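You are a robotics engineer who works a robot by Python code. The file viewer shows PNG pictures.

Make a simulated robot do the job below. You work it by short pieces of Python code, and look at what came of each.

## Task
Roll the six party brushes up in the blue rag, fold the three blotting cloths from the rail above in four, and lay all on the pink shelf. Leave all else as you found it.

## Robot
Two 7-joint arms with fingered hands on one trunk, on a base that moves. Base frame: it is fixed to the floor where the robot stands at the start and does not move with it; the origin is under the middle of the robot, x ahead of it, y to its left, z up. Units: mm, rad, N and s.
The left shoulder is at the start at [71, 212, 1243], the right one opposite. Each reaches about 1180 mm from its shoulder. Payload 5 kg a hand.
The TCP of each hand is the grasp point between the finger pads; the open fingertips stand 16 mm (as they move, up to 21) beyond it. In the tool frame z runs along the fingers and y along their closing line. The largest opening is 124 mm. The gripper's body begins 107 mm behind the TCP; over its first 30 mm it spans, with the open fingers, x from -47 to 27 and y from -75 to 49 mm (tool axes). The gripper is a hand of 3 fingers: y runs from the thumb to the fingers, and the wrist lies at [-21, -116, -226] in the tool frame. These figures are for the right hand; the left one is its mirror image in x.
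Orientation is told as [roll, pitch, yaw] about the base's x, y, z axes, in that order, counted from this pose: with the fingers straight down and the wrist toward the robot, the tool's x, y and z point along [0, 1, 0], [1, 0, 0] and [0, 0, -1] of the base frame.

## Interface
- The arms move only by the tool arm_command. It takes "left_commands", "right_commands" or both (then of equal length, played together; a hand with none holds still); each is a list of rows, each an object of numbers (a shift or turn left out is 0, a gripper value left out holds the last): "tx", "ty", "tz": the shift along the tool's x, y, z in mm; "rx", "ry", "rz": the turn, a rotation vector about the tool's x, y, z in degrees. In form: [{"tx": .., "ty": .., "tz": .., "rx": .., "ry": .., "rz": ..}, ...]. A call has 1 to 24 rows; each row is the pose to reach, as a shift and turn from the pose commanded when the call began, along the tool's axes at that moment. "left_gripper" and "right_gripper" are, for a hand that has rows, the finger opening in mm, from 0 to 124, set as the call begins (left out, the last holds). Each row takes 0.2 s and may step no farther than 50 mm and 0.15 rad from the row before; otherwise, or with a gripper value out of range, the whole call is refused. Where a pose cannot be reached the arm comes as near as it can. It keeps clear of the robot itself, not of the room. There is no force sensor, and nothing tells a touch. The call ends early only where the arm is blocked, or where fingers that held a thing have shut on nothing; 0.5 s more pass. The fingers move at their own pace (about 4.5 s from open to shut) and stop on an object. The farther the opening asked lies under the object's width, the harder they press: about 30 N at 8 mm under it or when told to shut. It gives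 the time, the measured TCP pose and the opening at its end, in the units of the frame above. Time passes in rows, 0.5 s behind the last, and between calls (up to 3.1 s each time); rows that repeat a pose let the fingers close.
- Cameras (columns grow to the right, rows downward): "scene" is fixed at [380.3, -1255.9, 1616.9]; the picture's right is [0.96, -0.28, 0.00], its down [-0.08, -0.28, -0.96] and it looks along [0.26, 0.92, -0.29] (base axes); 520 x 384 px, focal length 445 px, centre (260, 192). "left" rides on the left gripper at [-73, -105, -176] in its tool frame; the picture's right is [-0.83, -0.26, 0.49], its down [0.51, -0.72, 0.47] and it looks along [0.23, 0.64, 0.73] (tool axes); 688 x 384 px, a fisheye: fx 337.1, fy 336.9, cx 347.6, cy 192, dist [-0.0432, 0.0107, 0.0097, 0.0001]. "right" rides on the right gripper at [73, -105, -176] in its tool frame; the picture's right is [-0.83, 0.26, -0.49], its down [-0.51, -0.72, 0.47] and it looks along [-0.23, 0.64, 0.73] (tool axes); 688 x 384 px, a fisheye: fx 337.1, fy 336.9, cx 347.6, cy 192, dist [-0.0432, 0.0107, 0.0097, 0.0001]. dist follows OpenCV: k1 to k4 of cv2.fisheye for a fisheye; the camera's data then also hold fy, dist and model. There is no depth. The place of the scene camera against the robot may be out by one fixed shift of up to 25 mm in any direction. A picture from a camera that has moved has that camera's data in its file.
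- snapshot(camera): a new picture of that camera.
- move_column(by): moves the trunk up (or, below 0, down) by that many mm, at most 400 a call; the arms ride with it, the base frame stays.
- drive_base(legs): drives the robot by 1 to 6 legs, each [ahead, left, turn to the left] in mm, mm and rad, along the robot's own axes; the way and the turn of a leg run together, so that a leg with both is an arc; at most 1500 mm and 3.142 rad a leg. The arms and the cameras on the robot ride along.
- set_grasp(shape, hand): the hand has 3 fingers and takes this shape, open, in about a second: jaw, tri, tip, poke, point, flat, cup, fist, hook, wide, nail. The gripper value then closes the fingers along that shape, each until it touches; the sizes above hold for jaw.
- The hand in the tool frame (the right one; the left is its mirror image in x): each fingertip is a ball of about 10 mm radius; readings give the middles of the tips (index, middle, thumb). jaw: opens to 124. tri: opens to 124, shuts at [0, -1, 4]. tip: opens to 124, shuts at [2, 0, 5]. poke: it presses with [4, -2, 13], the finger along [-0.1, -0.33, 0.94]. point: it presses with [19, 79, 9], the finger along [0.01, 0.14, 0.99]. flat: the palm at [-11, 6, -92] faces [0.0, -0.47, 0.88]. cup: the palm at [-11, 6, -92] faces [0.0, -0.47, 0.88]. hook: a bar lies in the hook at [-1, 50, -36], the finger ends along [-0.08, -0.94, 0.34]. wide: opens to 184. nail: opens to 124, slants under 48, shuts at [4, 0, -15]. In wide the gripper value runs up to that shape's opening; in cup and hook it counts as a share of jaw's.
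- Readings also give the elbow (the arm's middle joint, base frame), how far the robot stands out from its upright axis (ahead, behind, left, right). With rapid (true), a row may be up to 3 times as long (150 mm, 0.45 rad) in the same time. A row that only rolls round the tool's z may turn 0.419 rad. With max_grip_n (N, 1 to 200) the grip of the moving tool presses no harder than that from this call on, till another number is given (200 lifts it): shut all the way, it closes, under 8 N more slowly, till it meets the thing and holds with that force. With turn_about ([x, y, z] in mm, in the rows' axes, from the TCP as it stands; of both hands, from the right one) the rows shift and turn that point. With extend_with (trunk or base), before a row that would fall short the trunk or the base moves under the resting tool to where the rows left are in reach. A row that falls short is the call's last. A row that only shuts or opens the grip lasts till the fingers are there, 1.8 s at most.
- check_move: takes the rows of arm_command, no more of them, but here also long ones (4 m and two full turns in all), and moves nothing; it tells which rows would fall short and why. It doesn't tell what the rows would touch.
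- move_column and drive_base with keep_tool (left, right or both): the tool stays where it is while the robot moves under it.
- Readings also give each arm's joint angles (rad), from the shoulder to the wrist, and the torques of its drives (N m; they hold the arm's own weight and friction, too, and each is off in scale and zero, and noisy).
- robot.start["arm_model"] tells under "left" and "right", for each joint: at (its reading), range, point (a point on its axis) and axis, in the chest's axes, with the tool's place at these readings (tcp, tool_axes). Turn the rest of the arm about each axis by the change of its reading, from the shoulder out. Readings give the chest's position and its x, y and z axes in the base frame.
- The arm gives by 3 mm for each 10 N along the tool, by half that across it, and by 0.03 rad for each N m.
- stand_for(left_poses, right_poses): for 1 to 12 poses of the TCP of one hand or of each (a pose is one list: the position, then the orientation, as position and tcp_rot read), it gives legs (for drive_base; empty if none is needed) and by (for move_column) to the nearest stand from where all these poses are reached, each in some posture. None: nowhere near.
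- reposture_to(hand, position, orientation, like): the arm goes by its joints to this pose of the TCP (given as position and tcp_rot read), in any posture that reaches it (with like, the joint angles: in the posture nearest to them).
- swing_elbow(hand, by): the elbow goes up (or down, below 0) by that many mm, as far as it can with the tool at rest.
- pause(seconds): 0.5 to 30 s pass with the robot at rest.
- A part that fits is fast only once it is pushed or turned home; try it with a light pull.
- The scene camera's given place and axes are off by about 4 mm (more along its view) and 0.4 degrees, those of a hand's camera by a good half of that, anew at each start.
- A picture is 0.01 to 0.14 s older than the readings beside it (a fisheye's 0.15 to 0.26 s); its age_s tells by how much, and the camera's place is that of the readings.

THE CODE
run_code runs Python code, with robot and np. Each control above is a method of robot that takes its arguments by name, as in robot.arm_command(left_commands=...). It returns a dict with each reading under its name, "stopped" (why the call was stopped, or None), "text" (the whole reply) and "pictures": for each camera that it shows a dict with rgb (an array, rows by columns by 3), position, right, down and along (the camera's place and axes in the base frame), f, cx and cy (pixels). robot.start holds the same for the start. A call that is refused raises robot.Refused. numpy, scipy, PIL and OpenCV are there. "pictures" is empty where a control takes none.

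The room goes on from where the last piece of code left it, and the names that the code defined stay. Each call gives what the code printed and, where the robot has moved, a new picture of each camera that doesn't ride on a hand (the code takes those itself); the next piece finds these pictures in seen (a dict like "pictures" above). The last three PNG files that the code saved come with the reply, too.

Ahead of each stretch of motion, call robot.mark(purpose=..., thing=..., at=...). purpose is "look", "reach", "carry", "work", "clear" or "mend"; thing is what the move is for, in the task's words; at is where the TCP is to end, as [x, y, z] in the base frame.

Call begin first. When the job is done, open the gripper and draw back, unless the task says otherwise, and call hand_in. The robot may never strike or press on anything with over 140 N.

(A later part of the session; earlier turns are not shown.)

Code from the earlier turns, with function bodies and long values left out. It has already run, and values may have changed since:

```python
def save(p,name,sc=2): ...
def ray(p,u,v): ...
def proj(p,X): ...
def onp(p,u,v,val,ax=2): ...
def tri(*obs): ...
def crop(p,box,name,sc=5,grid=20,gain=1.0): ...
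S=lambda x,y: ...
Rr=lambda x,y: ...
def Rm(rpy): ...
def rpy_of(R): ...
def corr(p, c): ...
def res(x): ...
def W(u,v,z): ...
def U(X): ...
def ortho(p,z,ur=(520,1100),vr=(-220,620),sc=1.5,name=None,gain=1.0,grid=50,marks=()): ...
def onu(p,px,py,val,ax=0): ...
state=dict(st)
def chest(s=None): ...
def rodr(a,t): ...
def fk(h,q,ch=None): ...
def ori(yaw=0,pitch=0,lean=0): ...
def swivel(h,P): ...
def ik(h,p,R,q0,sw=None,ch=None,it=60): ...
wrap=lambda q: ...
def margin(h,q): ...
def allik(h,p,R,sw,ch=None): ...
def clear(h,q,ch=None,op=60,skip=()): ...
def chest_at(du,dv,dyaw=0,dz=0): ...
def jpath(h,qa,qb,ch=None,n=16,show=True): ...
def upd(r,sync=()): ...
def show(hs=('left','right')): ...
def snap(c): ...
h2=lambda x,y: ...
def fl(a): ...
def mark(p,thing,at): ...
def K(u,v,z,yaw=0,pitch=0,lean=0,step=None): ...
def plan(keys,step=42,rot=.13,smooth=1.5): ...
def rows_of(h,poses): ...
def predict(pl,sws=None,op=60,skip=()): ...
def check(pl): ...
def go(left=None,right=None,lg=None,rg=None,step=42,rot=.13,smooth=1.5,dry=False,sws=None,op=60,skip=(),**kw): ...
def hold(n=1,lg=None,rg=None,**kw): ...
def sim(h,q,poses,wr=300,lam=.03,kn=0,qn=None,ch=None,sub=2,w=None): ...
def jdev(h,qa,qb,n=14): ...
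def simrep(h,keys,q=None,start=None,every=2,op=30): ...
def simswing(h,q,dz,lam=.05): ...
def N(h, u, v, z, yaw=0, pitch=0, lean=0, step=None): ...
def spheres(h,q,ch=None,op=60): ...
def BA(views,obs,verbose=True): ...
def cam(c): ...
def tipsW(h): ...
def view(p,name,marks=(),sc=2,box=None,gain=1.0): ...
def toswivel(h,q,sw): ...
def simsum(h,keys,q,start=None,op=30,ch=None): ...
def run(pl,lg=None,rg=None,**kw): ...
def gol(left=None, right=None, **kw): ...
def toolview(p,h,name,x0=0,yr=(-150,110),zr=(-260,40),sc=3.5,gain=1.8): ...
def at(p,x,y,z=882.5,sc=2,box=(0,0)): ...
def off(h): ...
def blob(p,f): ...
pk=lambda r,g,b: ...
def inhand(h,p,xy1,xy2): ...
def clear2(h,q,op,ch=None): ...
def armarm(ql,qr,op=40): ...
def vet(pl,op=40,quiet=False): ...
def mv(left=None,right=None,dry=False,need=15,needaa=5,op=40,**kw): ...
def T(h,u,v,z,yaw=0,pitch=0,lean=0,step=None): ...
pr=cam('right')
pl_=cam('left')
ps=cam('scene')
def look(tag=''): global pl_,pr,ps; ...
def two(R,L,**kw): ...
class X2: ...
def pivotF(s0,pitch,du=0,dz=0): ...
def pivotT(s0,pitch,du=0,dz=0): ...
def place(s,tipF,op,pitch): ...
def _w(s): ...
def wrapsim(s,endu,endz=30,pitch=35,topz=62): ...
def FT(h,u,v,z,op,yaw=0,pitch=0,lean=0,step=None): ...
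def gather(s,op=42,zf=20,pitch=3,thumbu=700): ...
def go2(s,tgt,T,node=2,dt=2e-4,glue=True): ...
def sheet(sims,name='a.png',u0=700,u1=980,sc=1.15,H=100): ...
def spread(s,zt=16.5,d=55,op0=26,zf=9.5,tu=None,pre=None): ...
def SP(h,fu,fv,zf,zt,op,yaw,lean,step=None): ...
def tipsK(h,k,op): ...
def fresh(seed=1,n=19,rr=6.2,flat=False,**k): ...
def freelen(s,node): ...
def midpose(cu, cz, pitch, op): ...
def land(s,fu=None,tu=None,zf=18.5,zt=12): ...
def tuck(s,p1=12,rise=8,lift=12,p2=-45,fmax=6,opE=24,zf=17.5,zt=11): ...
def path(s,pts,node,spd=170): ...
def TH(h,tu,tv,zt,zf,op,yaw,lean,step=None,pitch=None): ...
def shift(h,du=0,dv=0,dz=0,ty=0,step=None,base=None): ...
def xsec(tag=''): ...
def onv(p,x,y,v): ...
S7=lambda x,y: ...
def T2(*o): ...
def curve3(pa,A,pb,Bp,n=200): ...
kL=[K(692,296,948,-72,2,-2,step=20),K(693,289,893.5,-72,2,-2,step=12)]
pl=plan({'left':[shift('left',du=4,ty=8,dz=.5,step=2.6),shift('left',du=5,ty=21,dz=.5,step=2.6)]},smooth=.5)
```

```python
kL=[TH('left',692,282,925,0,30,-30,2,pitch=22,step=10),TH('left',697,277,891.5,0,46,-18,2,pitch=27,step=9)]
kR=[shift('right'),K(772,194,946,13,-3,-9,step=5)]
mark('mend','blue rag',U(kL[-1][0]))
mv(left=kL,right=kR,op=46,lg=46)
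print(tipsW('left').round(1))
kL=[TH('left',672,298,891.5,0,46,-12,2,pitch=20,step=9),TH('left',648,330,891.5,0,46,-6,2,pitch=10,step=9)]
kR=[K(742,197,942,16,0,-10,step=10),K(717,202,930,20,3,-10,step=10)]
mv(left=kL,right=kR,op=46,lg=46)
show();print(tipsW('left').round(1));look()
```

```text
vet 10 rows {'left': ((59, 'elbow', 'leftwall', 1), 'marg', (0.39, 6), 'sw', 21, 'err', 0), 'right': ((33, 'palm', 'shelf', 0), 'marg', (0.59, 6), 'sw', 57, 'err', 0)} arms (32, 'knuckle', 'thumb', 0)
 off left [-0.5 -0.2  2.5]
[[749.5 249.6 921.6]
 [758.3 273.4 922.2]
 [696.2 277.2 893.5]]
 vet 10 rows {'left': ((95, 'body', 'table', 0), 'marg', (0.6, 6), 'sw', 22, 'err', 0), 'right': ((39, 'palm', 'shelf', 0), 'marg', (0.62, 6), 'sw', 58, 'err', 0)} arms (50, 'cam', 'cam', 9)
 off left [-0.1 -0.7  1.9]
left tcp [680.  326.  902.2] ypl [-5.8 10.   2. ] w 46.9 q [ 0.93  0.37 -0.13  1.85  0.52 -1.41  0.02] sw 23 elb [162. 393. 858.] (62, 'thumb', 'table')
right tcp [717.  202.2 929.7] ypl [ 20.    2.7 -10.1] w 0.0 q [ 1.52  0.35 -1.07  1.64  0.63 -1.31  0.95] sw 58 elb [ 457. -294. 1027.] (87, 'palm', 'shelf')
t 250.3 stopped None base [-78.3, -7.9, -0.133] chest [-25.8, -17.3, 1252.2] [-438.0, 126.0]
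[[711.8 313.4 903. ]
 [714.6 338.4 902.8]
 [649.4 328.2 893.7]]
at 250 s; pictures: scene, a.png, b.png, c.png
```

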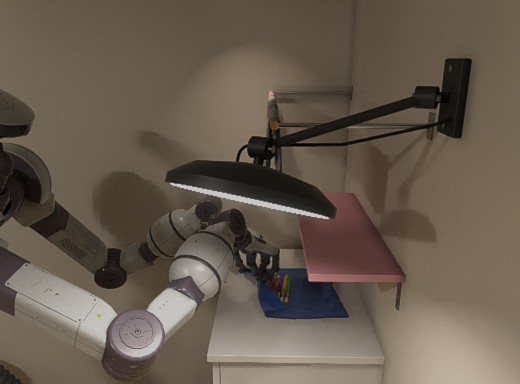

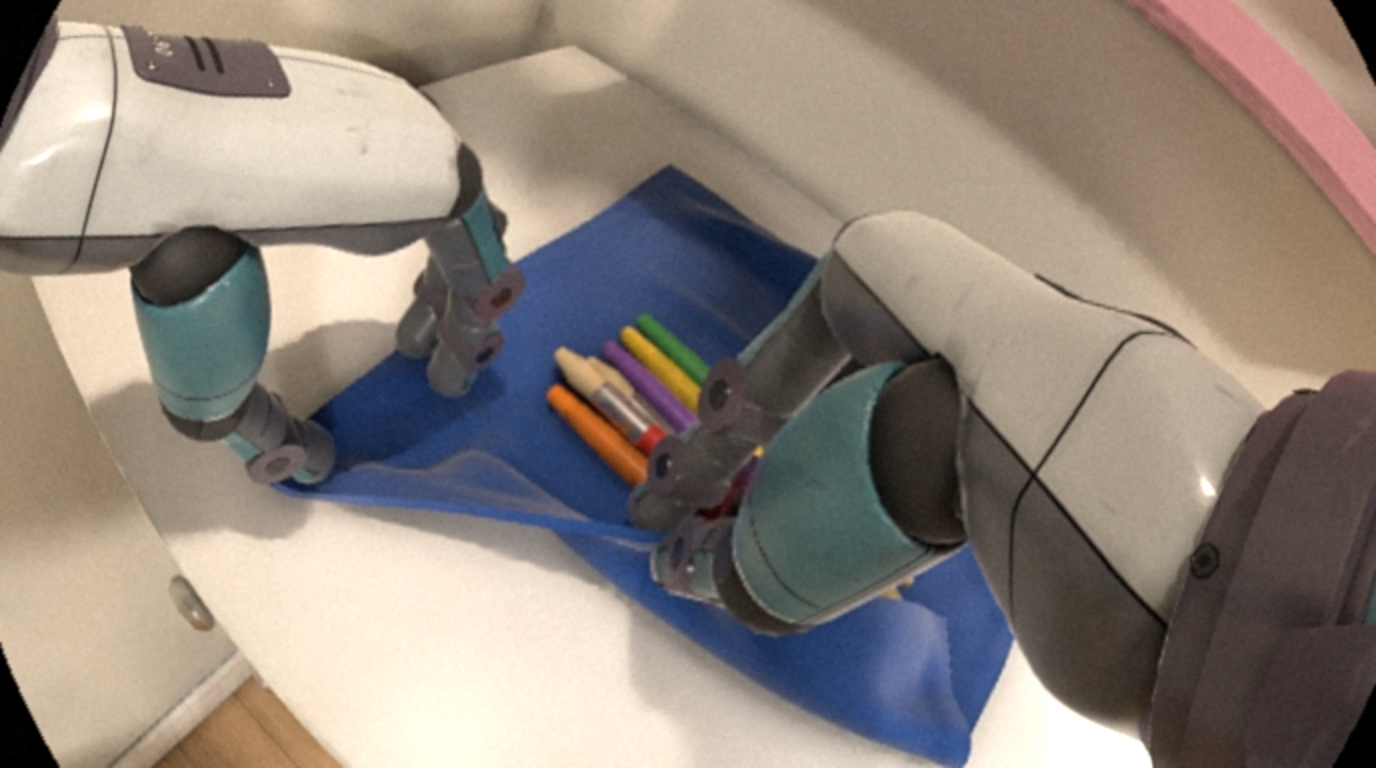

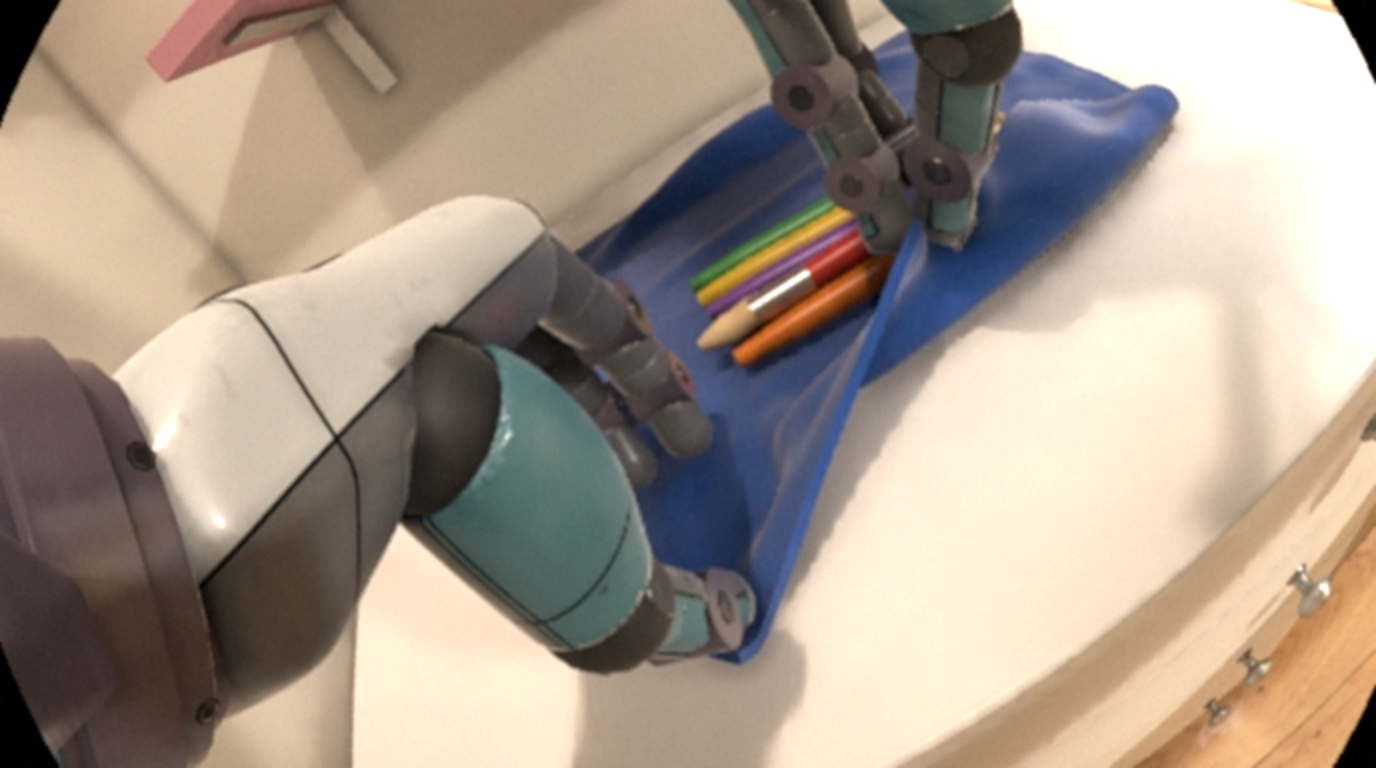

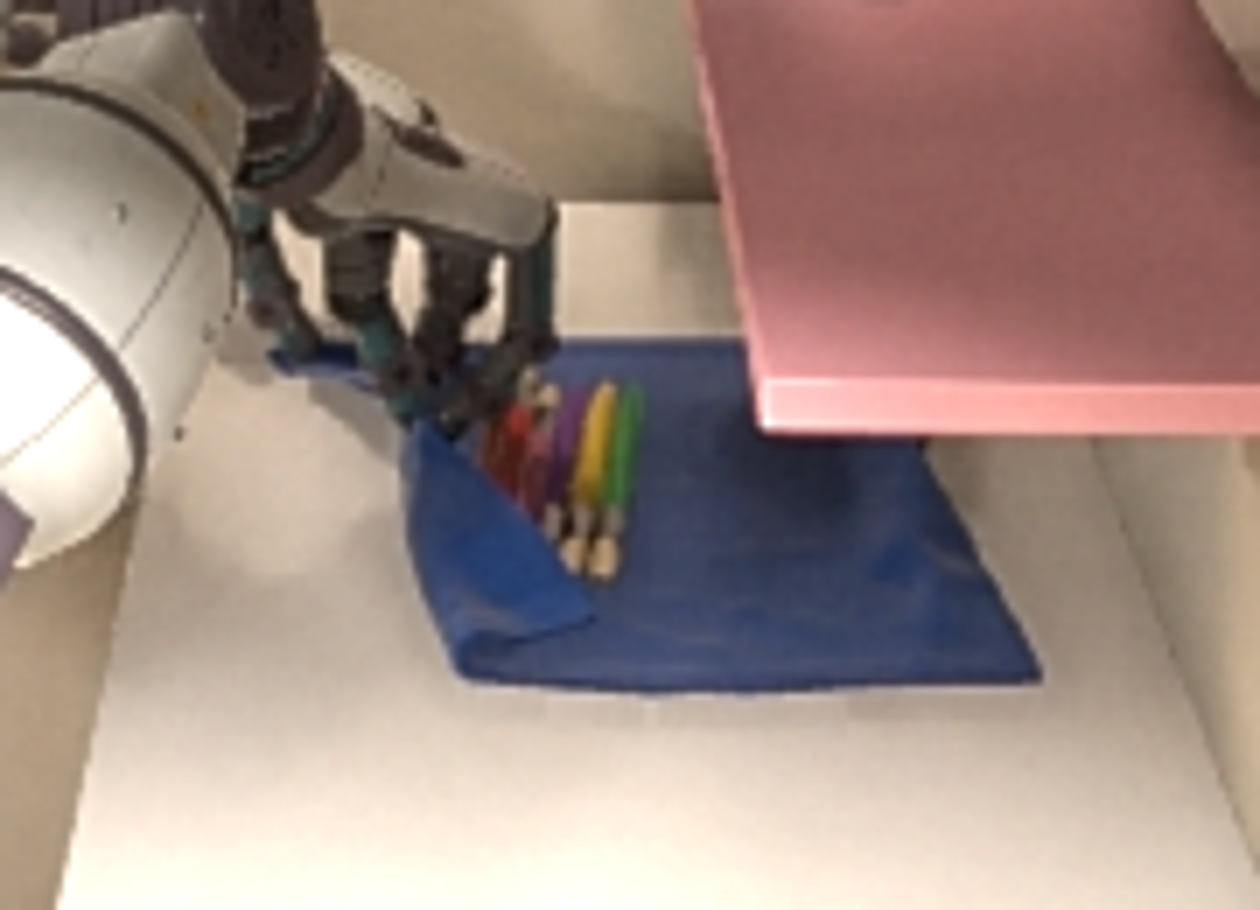

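```python
mv(left=[TH('left',648,328,891.3,891.3,46,-7,0,step=5)],op=46,lg=46)
print(tipsW('left').round(1))
pl=plan({'left':[shift('left',dz=.8,ty=18,step=2.3)]},smooth=.5);pl['left']+=[pl['left'][-1]]*4
run(pl,lg=0,max_grip_n=20);print(state['left_fingertips'])
mark('work','blue rag',(725,322,930))
mv(left=[K(722,320,928,-7,-2,3,step=10)],right=[K(738,196,942,16,0,-10,step=8)],op=20)
show();print(state['left_fingertips'],state['right_fingertips']);look()
```

```text
vet 3 rows {'left': ((90, 'elbow', 'leftwall', 2), 'marg', (0.47, 6), 'sw', 24, 'err', 0)} arms (27, 'cam', 'cam', 2)
 off left [ 0.7 -0.4  2.6]
[[713.  310.6 894.1]
 [716.2 335.5 894.7]
 [647.6 328.5 892.7]]
[[-8.7, 8.2, 6.2], [15.4, 4.4, 6.2], [-1.4, -12.7, 5.5]]
 vet 6 rows {'left': ((83, 'palm', 'shelf', 5), 'marg', (0.4, 6), 'sw', 23, 'err', 0), 'right': ((62, 'palm', 'shelf', 5), 'marg', (0.64, 6), 'sw', 58, 'err', 0)} arms (9, 'cam', 'cam', 4)
left tcp [722.1 319.6 928.2] ypl [-6.9 -2.   2.7] w 0.0 q [ 1.16  0.34 -0.21  1.63  0.55 -1.61  0.02] sw 23 elb [249. 387. 914.] (83, 'palm', 'shelf')
right tcp [738.1 196.1 942.2] ypl [ 16.    0.1 -10.2] w 0.0 q [ 1.54  0.32 -1.04  1.57  0.66 -1.36  0.97] sw 57 elb [ 465. -281. 1039.] (61, 'palm', 'shelf')
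t 256.0 stopped None base [-78.3, -7.9, -0.133] chest [-25.6, -17.4, 1252.2] [-438.0, 126.0]
[[-10.0, 6.7, 6.1], [15.0, 2.9, 5.7], [-1.4, -12.7, 5.5]] [[13.1, 1.5, 5.5], [-16.1, 2.5, 4.9], [0.6, -11.1, 4.0]]
at 256 s; pictures: scene, a.png, b.png, c.png
```

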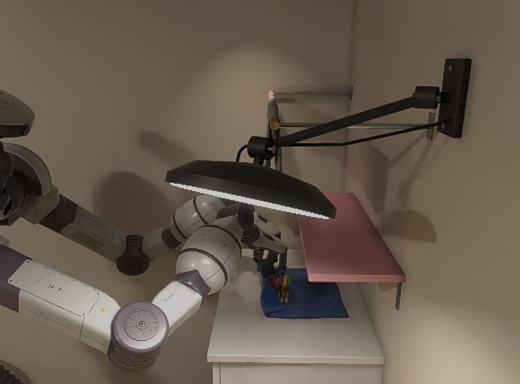

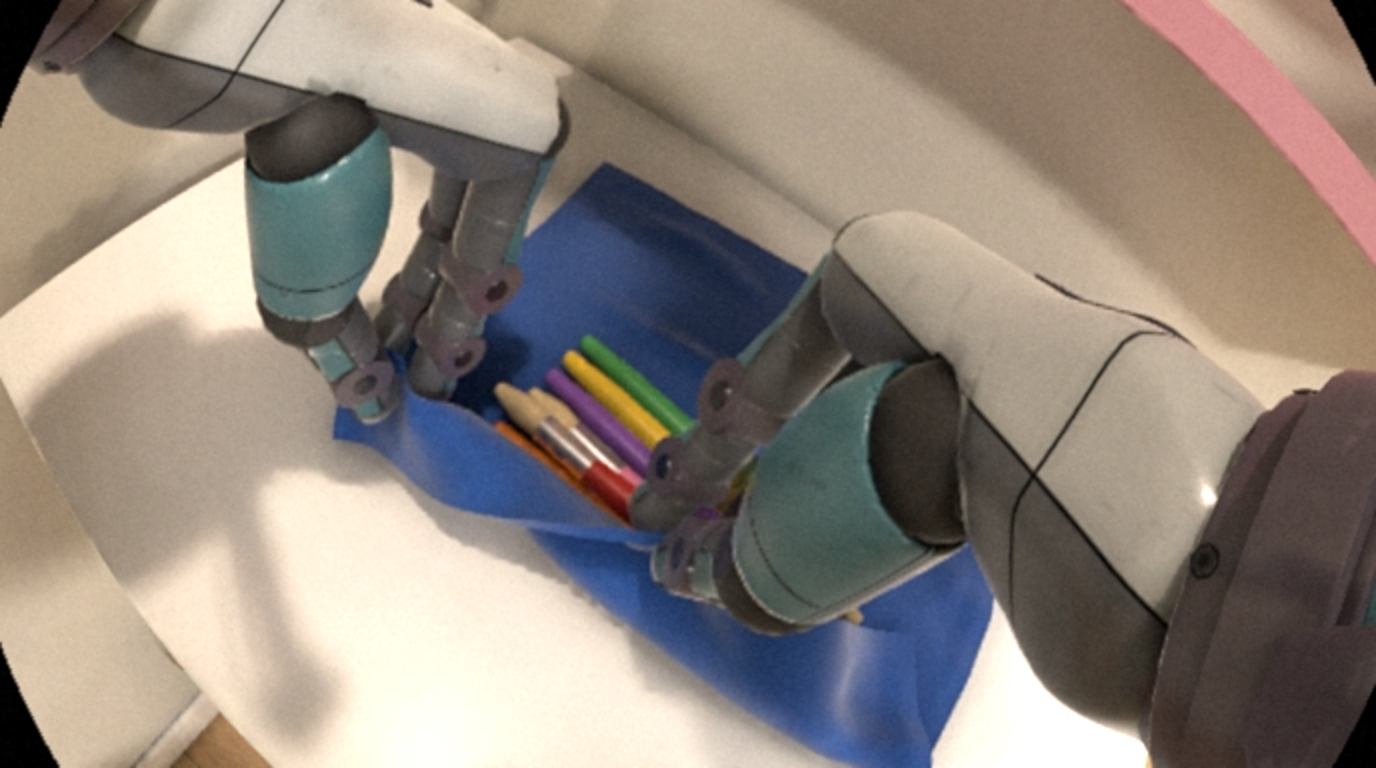

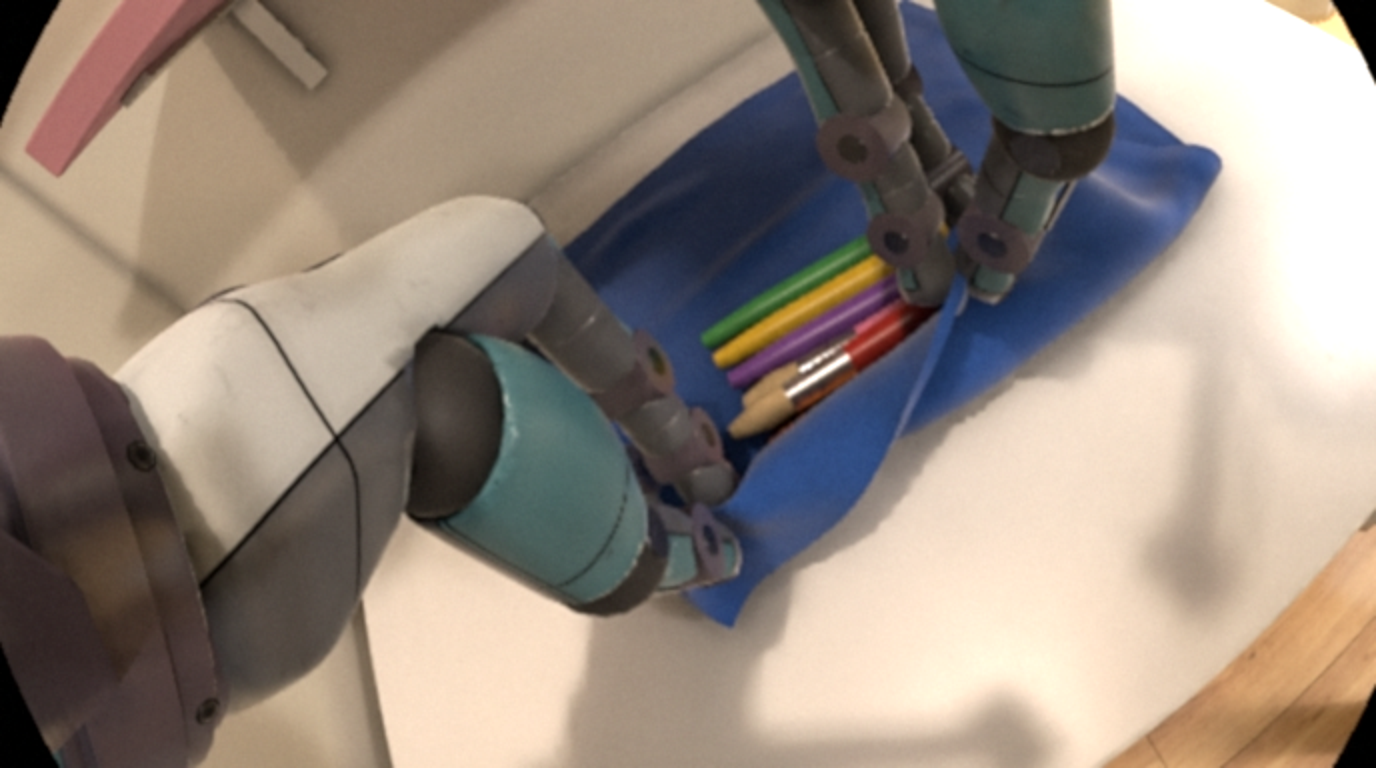

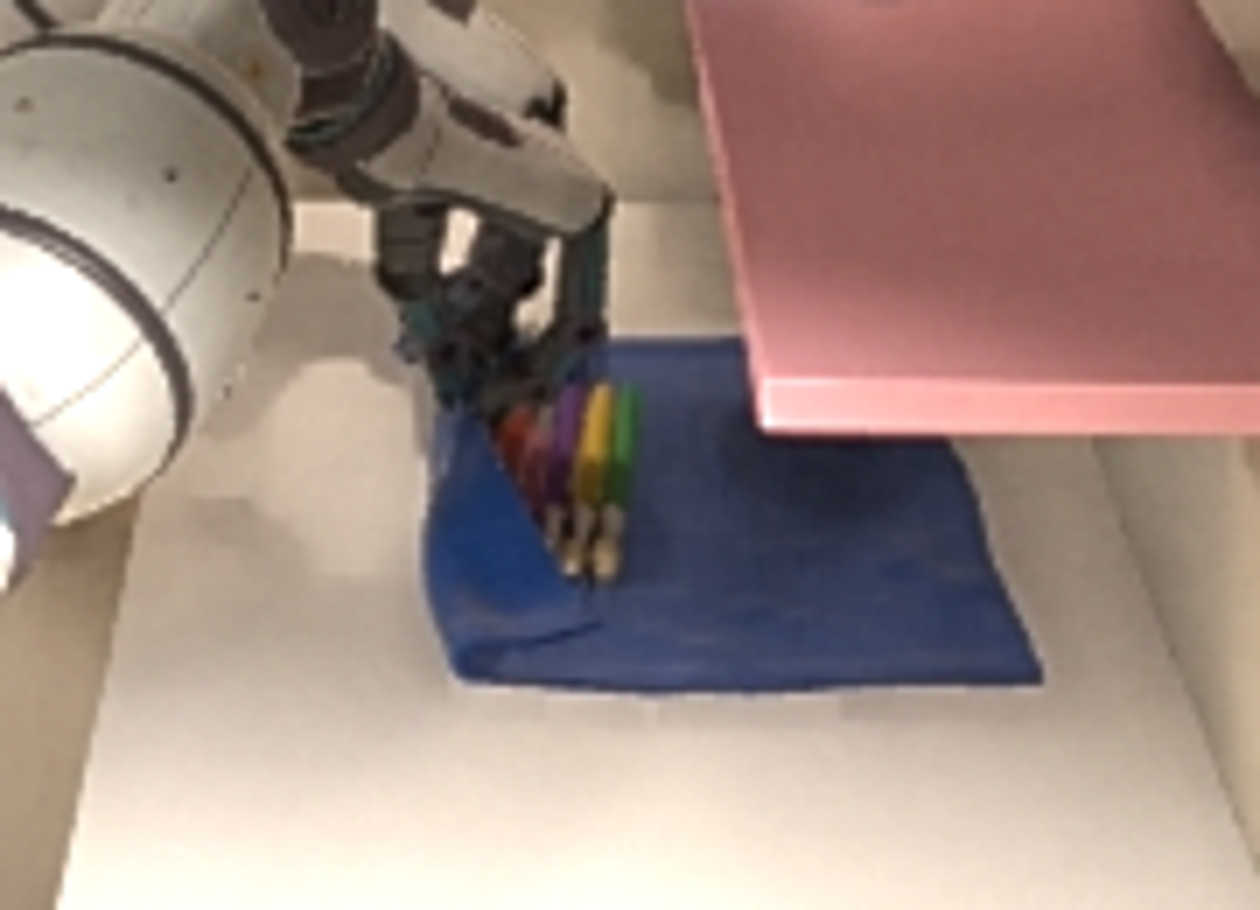

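```python
kL=[K(757,323,930,-10,-8,6,step=10),K(786,324,910,-10,-13,6,step=9)]
kR=[K(775,192,944,15,-5,-11,step=10),K(806,188,921,15,-11,-11,step=9)]
mv(left=kL,right=kR,op=20)
show();print(state['left_fingertips'],state['right_fingertips']);look()
```

```text
vet 10 rows {'left': ((41, 'flange', 'shelf', 9), 'marg', (0.36, 6), 'sw', 22, 'err', 0), 'right': ((11, 'wrist', 'shelf', 9), 'marg', (0.62, 2), 'sw', 56, 'err', 0)} arms (10, 'cam', 'cam', 0)
Traceback (most recent call last):
  File "code140", line 3, in <module>
    mv(left=kL,right=kR,op=20)
    ~~^^^^^^^^^^^^^^^^^^^^^^^^
  File "code61", line 34, in mv
    assert w>=need and aa>=needaa,'too close, not moved'
           ^^^^^^^^^^^^^^^^^^^^^^
AssertionError: too close, not moved
at 256 s; pictures: none, as the robot has not moved
```

```python
kR=[K(775,192,944,15,-2,-11,step=10),K(806,188,921,15,-5,-11,step=9)]
mv(left=kL,right=kR,op=20)
show();print(state['left_fingertips'],state['right_fingertips']);look()
```

```text
vet 10 rows {'left': ((41, 'flange', 'shelf', 9), 'marg', (0.36, 6), 'sw', 22, 'err', 0), 'right': ((32, 'wrist', 'shelf', 9), 'marg', (0.64, 6), 'sw', 56, 'err', 0)} arms (10, 'cam', 'cam', 0)
left tcp [785.7 324.1 910.1] ypl [-10.1 -13.    6.2] w 0.0 q [ 1.37  0.27 -0.28  1.21  0.58 -1.64 -0.08] sw 22 elb [323. 367. 982.] (41, 'flange', 'shelf')
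right tcp [805.9 188.6 920.7] ypl [ 15.1  -4.6 -11.2] w 0.0 q [ 1.59  0.26 -1.02  1.3   0.76 -1.29  0.83] sw 56 elb [ 474. -250. 1055.] (33, 'wrist', 'shelf')
t 258.3 stopped None base [-78.3, -7.9, -0.133] chest [-25.8, -17.1, 1252.7] [-438.0, 126.0]
[[-10.0, 6.7, 6.1], [15.0, 2.9, 5.7], [-2.0, -13.3, 6.1]] [[13.1, 1.5, 5.5], [-16.1, 2.5, 4.9], [0.6, -11.1, 4.0]]
at 258 s; pictures: scene, a.png, b.png, c.png
```

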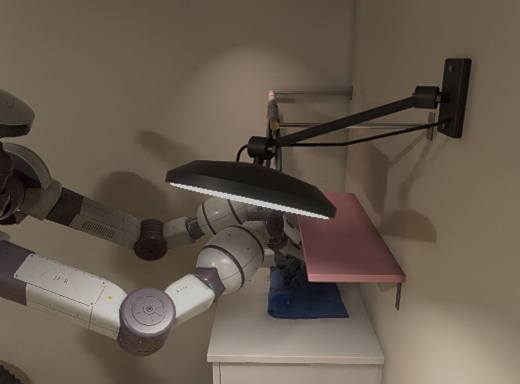

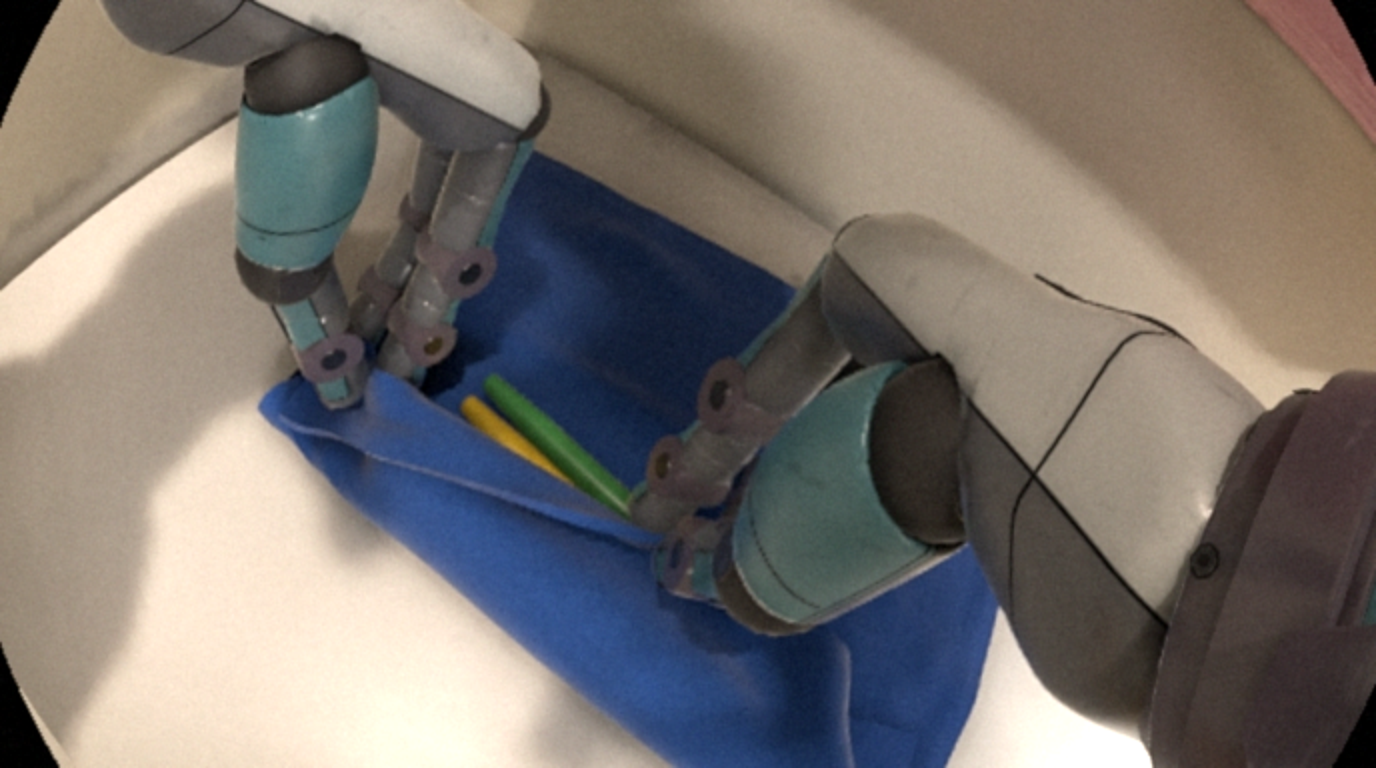

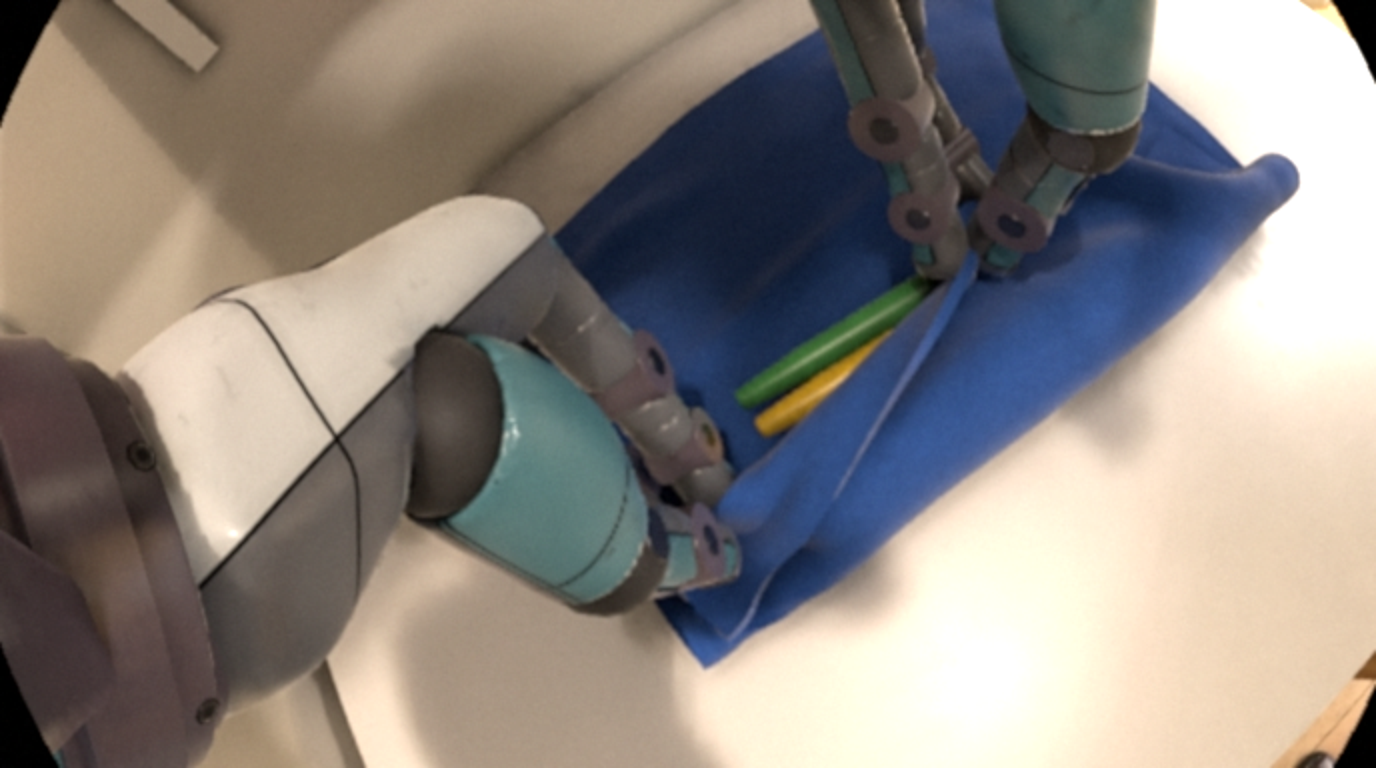

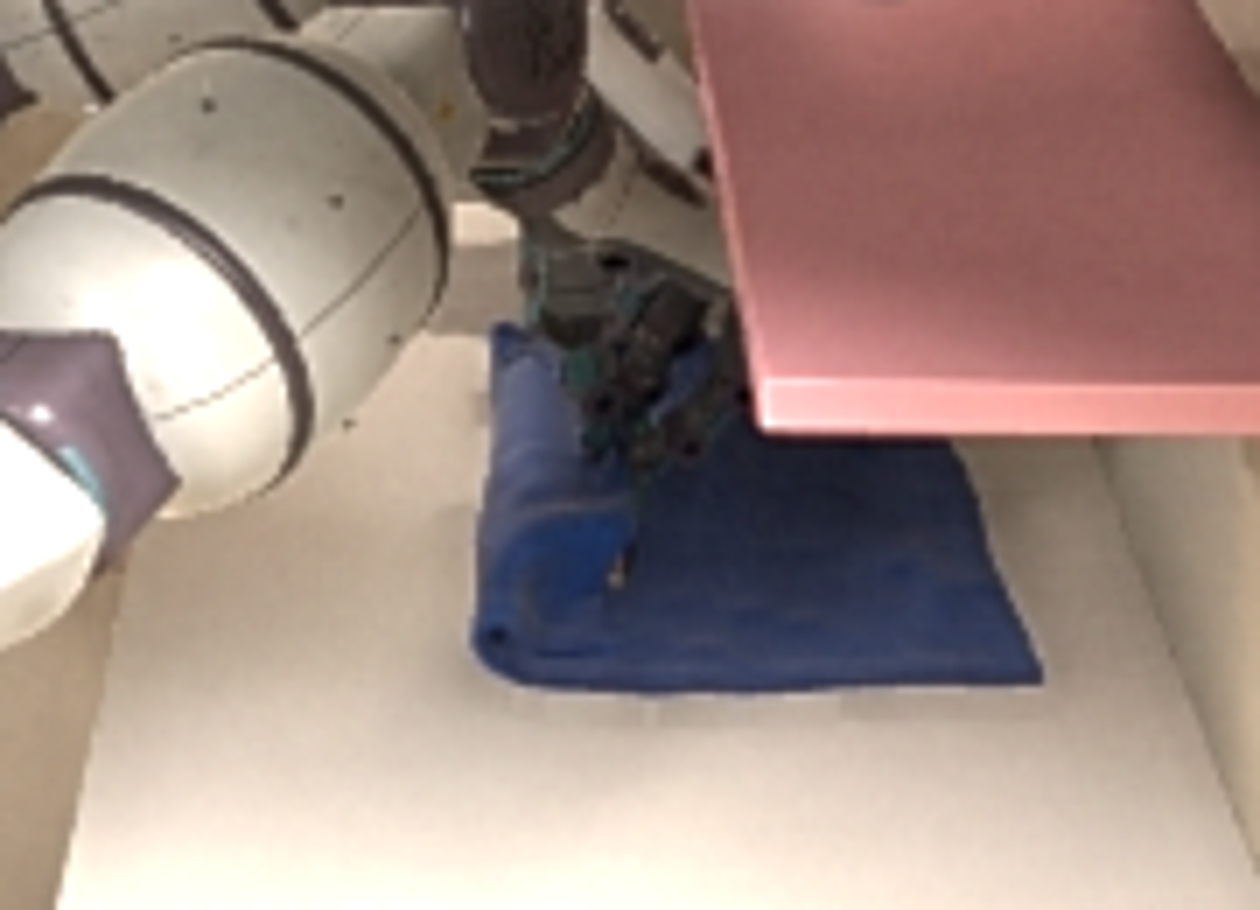

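```python
ortho(pr,890,ur=(690,990),vr=(20,390),sc=3,name='a.png',gain=1.7);ortho(pl_,890,ur=(690,990),vr=(20,390),sc=3,name='b.png',gain=1.7)
print(T2((pr,*h2(492,380)),(pl_,*h2(742,400))),T2((pr,*h2(468,402)),(pl_,*h2(762,427))))
view(ps,'c.png',sc=16,box=(260,270,320,325),gain=2.4)
```

```text
(array([824., 289., 876.]), [0.5, 0.5]) (array([809., 289., 878.]), [0.3, 0.3])
at 258 s; pictures: a.png, b.png, c.png
```

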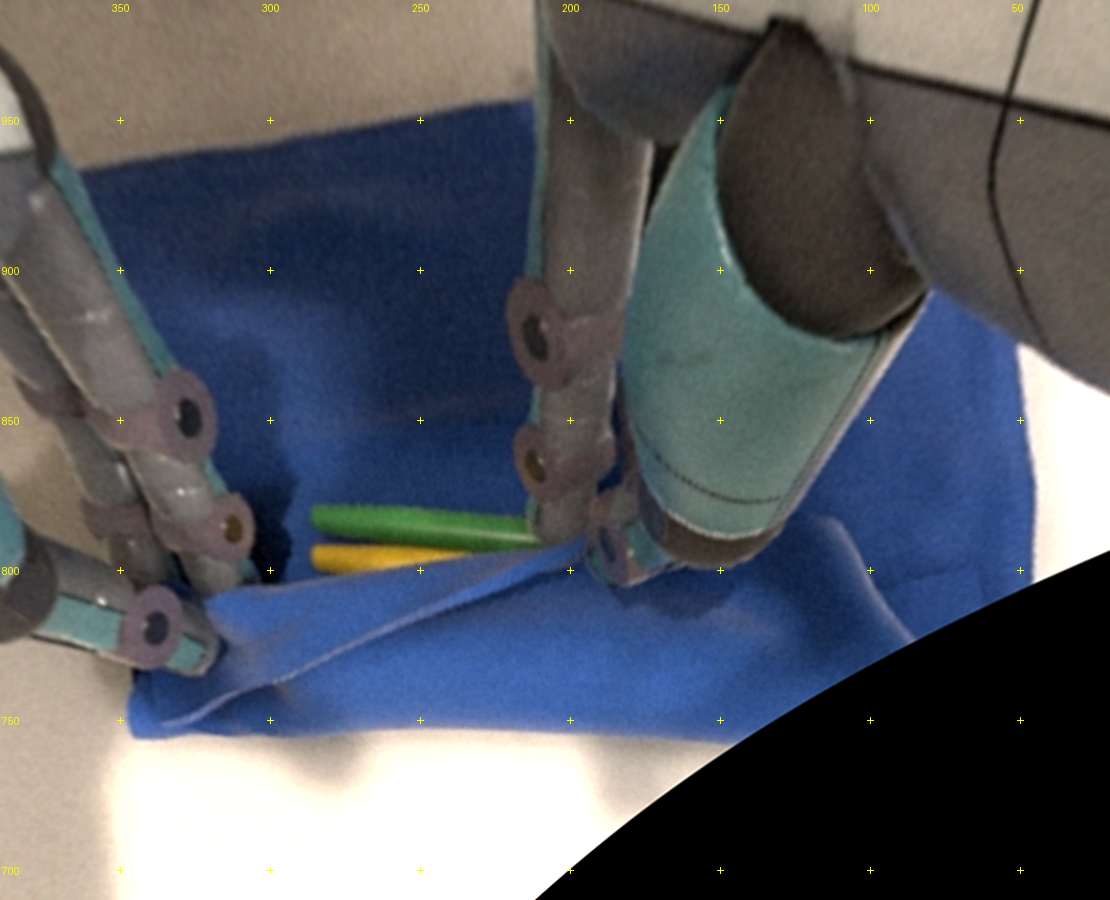

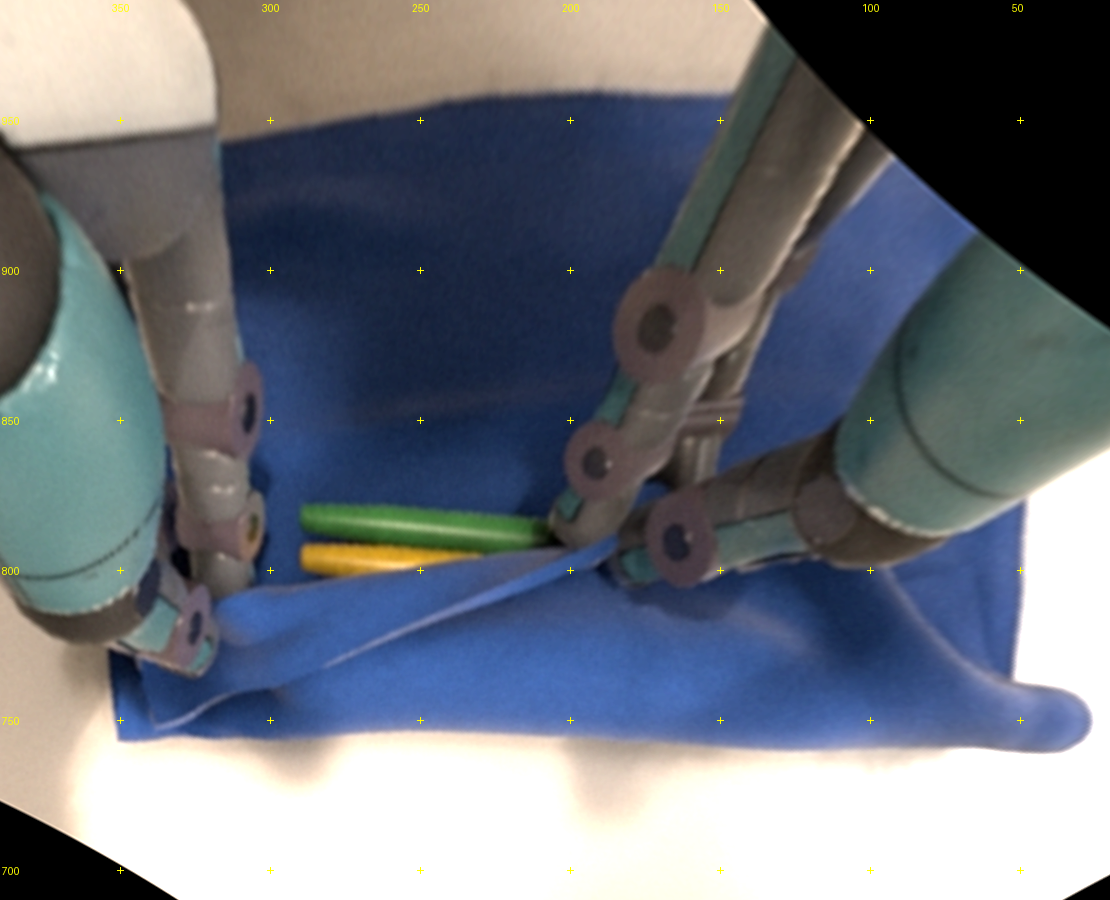

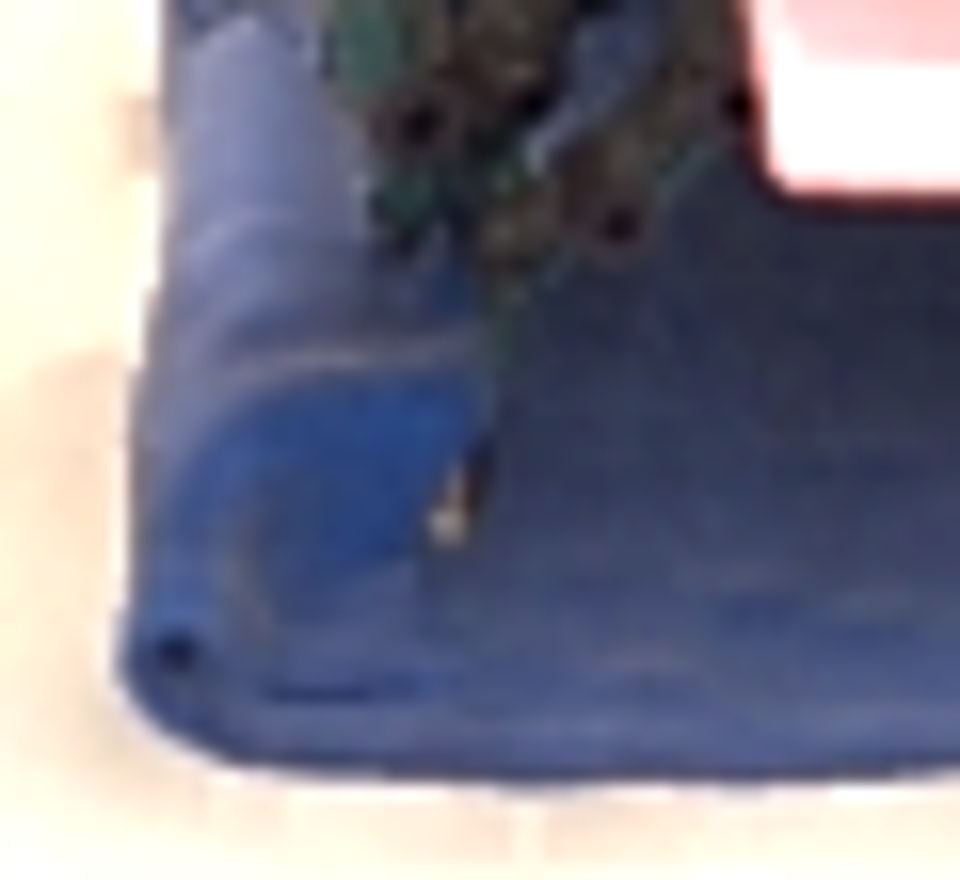

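```python
mark('clear','blue rag',(790,335,965))
mv(left=[K(794,324,914,-10,-13,6,step=3),K(800,326,935,-10,-8,6,step=9),K(790,335,965,-10,4,6,step=14)],op=36,lg=40)
show(['left']);look()
```

```text
vet 10 rows {'left': ((17, 'palm', 'shelf', 9), 'marg', (0.37, 6), 'sw', 20, 'err', 0)} arms (25, 'cam', 'cam', 0)
left tcp [790.4 334.6 964.7] ypl [-10.    3.9   6.1] w 40.6 q [ 1.27  0.3  -0.18  1.44  0.63 -1.49 -0.1 ] sw 20 elb [289. 382. 951.] (17, 'palm', 'shelf')
t 261.8 stopped None base [-78.3, -7.9, -0.133] chest [-25.6, -17.4, 1252.7] [-438.0, 126.0]
at 262 s; pictures: scene, a.png, b.png, c.png
```

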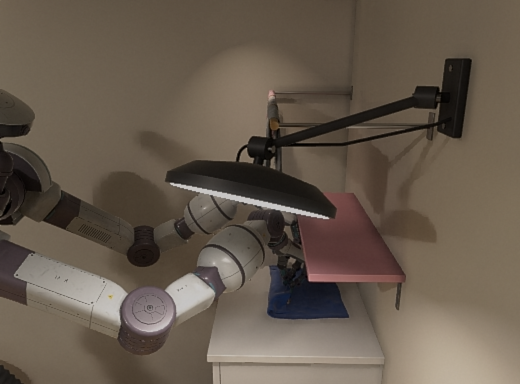

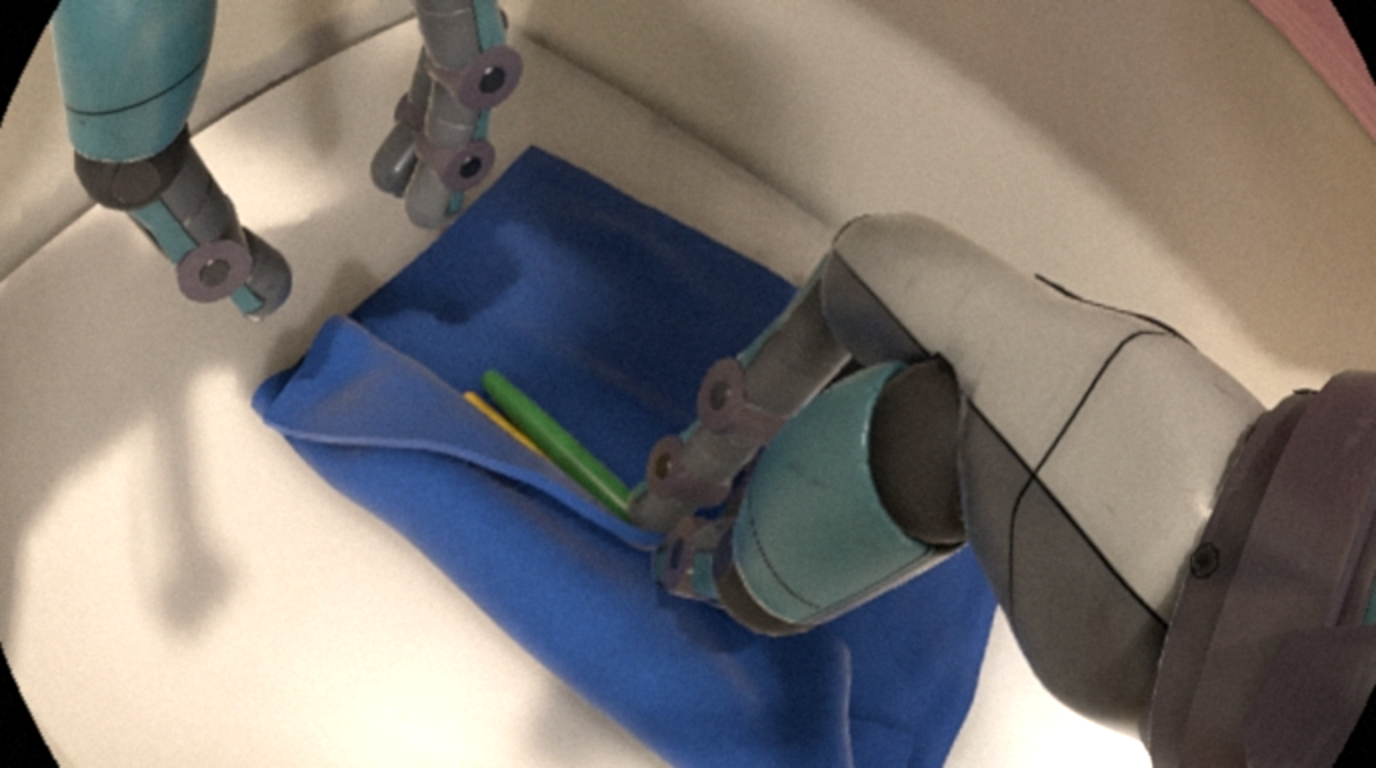

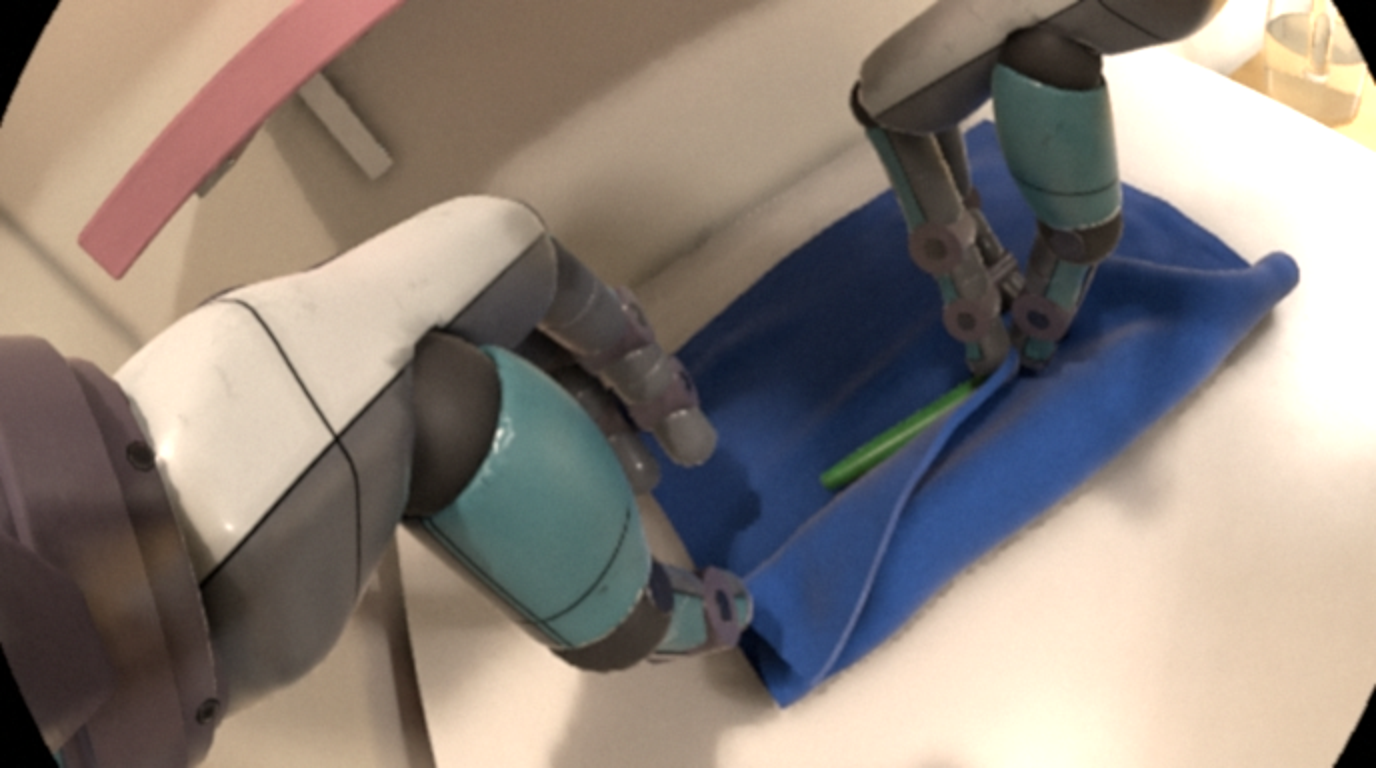

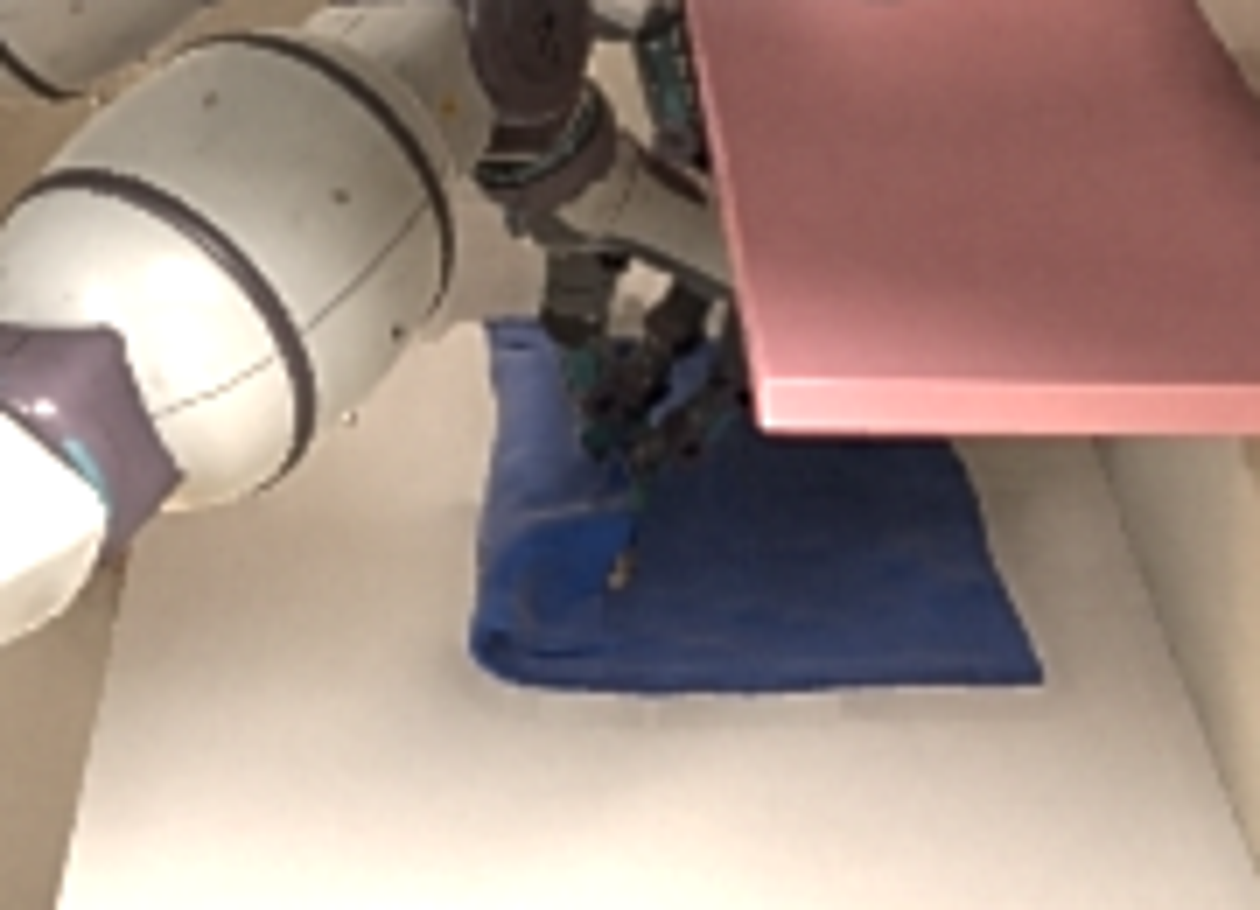

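```python
EL=[(800,690),(830,665),(855,620),(878,565),(897,510),(925,460),(965,412),(1005,375)]
E=curve3(pr,[(268,418),(300,435),(350,442),(400,444),(450,452),(500,470),(560,498),(620,532)],pl_,EL,400)
print('crest',T2((pr,*h2(338,318)),(ps,*S7(575,318))))
view(pr,'a.png',sc=6,box=(110,140,340,290),gain=2);view(pl_,'b.png',sc=6,box=(350,170,540,370),gain=2);view(ps,'c.png',E,sc=20,box=(262,258,312,300),gain=2.4)
```

```text
(268, 418) [744. 333. 896.] 0.0
(300, 435) [751. 329. 876.] 0.0
(350, 442) [760. 303. 894.] 0.0
(400, 444) [770. 285. 904.] 0.0
(450, 452) [784. 274. 891.] 0.0
(500, 470) [773. 243. 945.] 0.0
(560, 498) [783. 227. 930.] 0.0
(620, 532) [791. 207. 919.] 0.4
crest (array([789., 344., 898.]), [1.7, 1.7])
at 262 s; pictures: a.png, b.png, c.png
```

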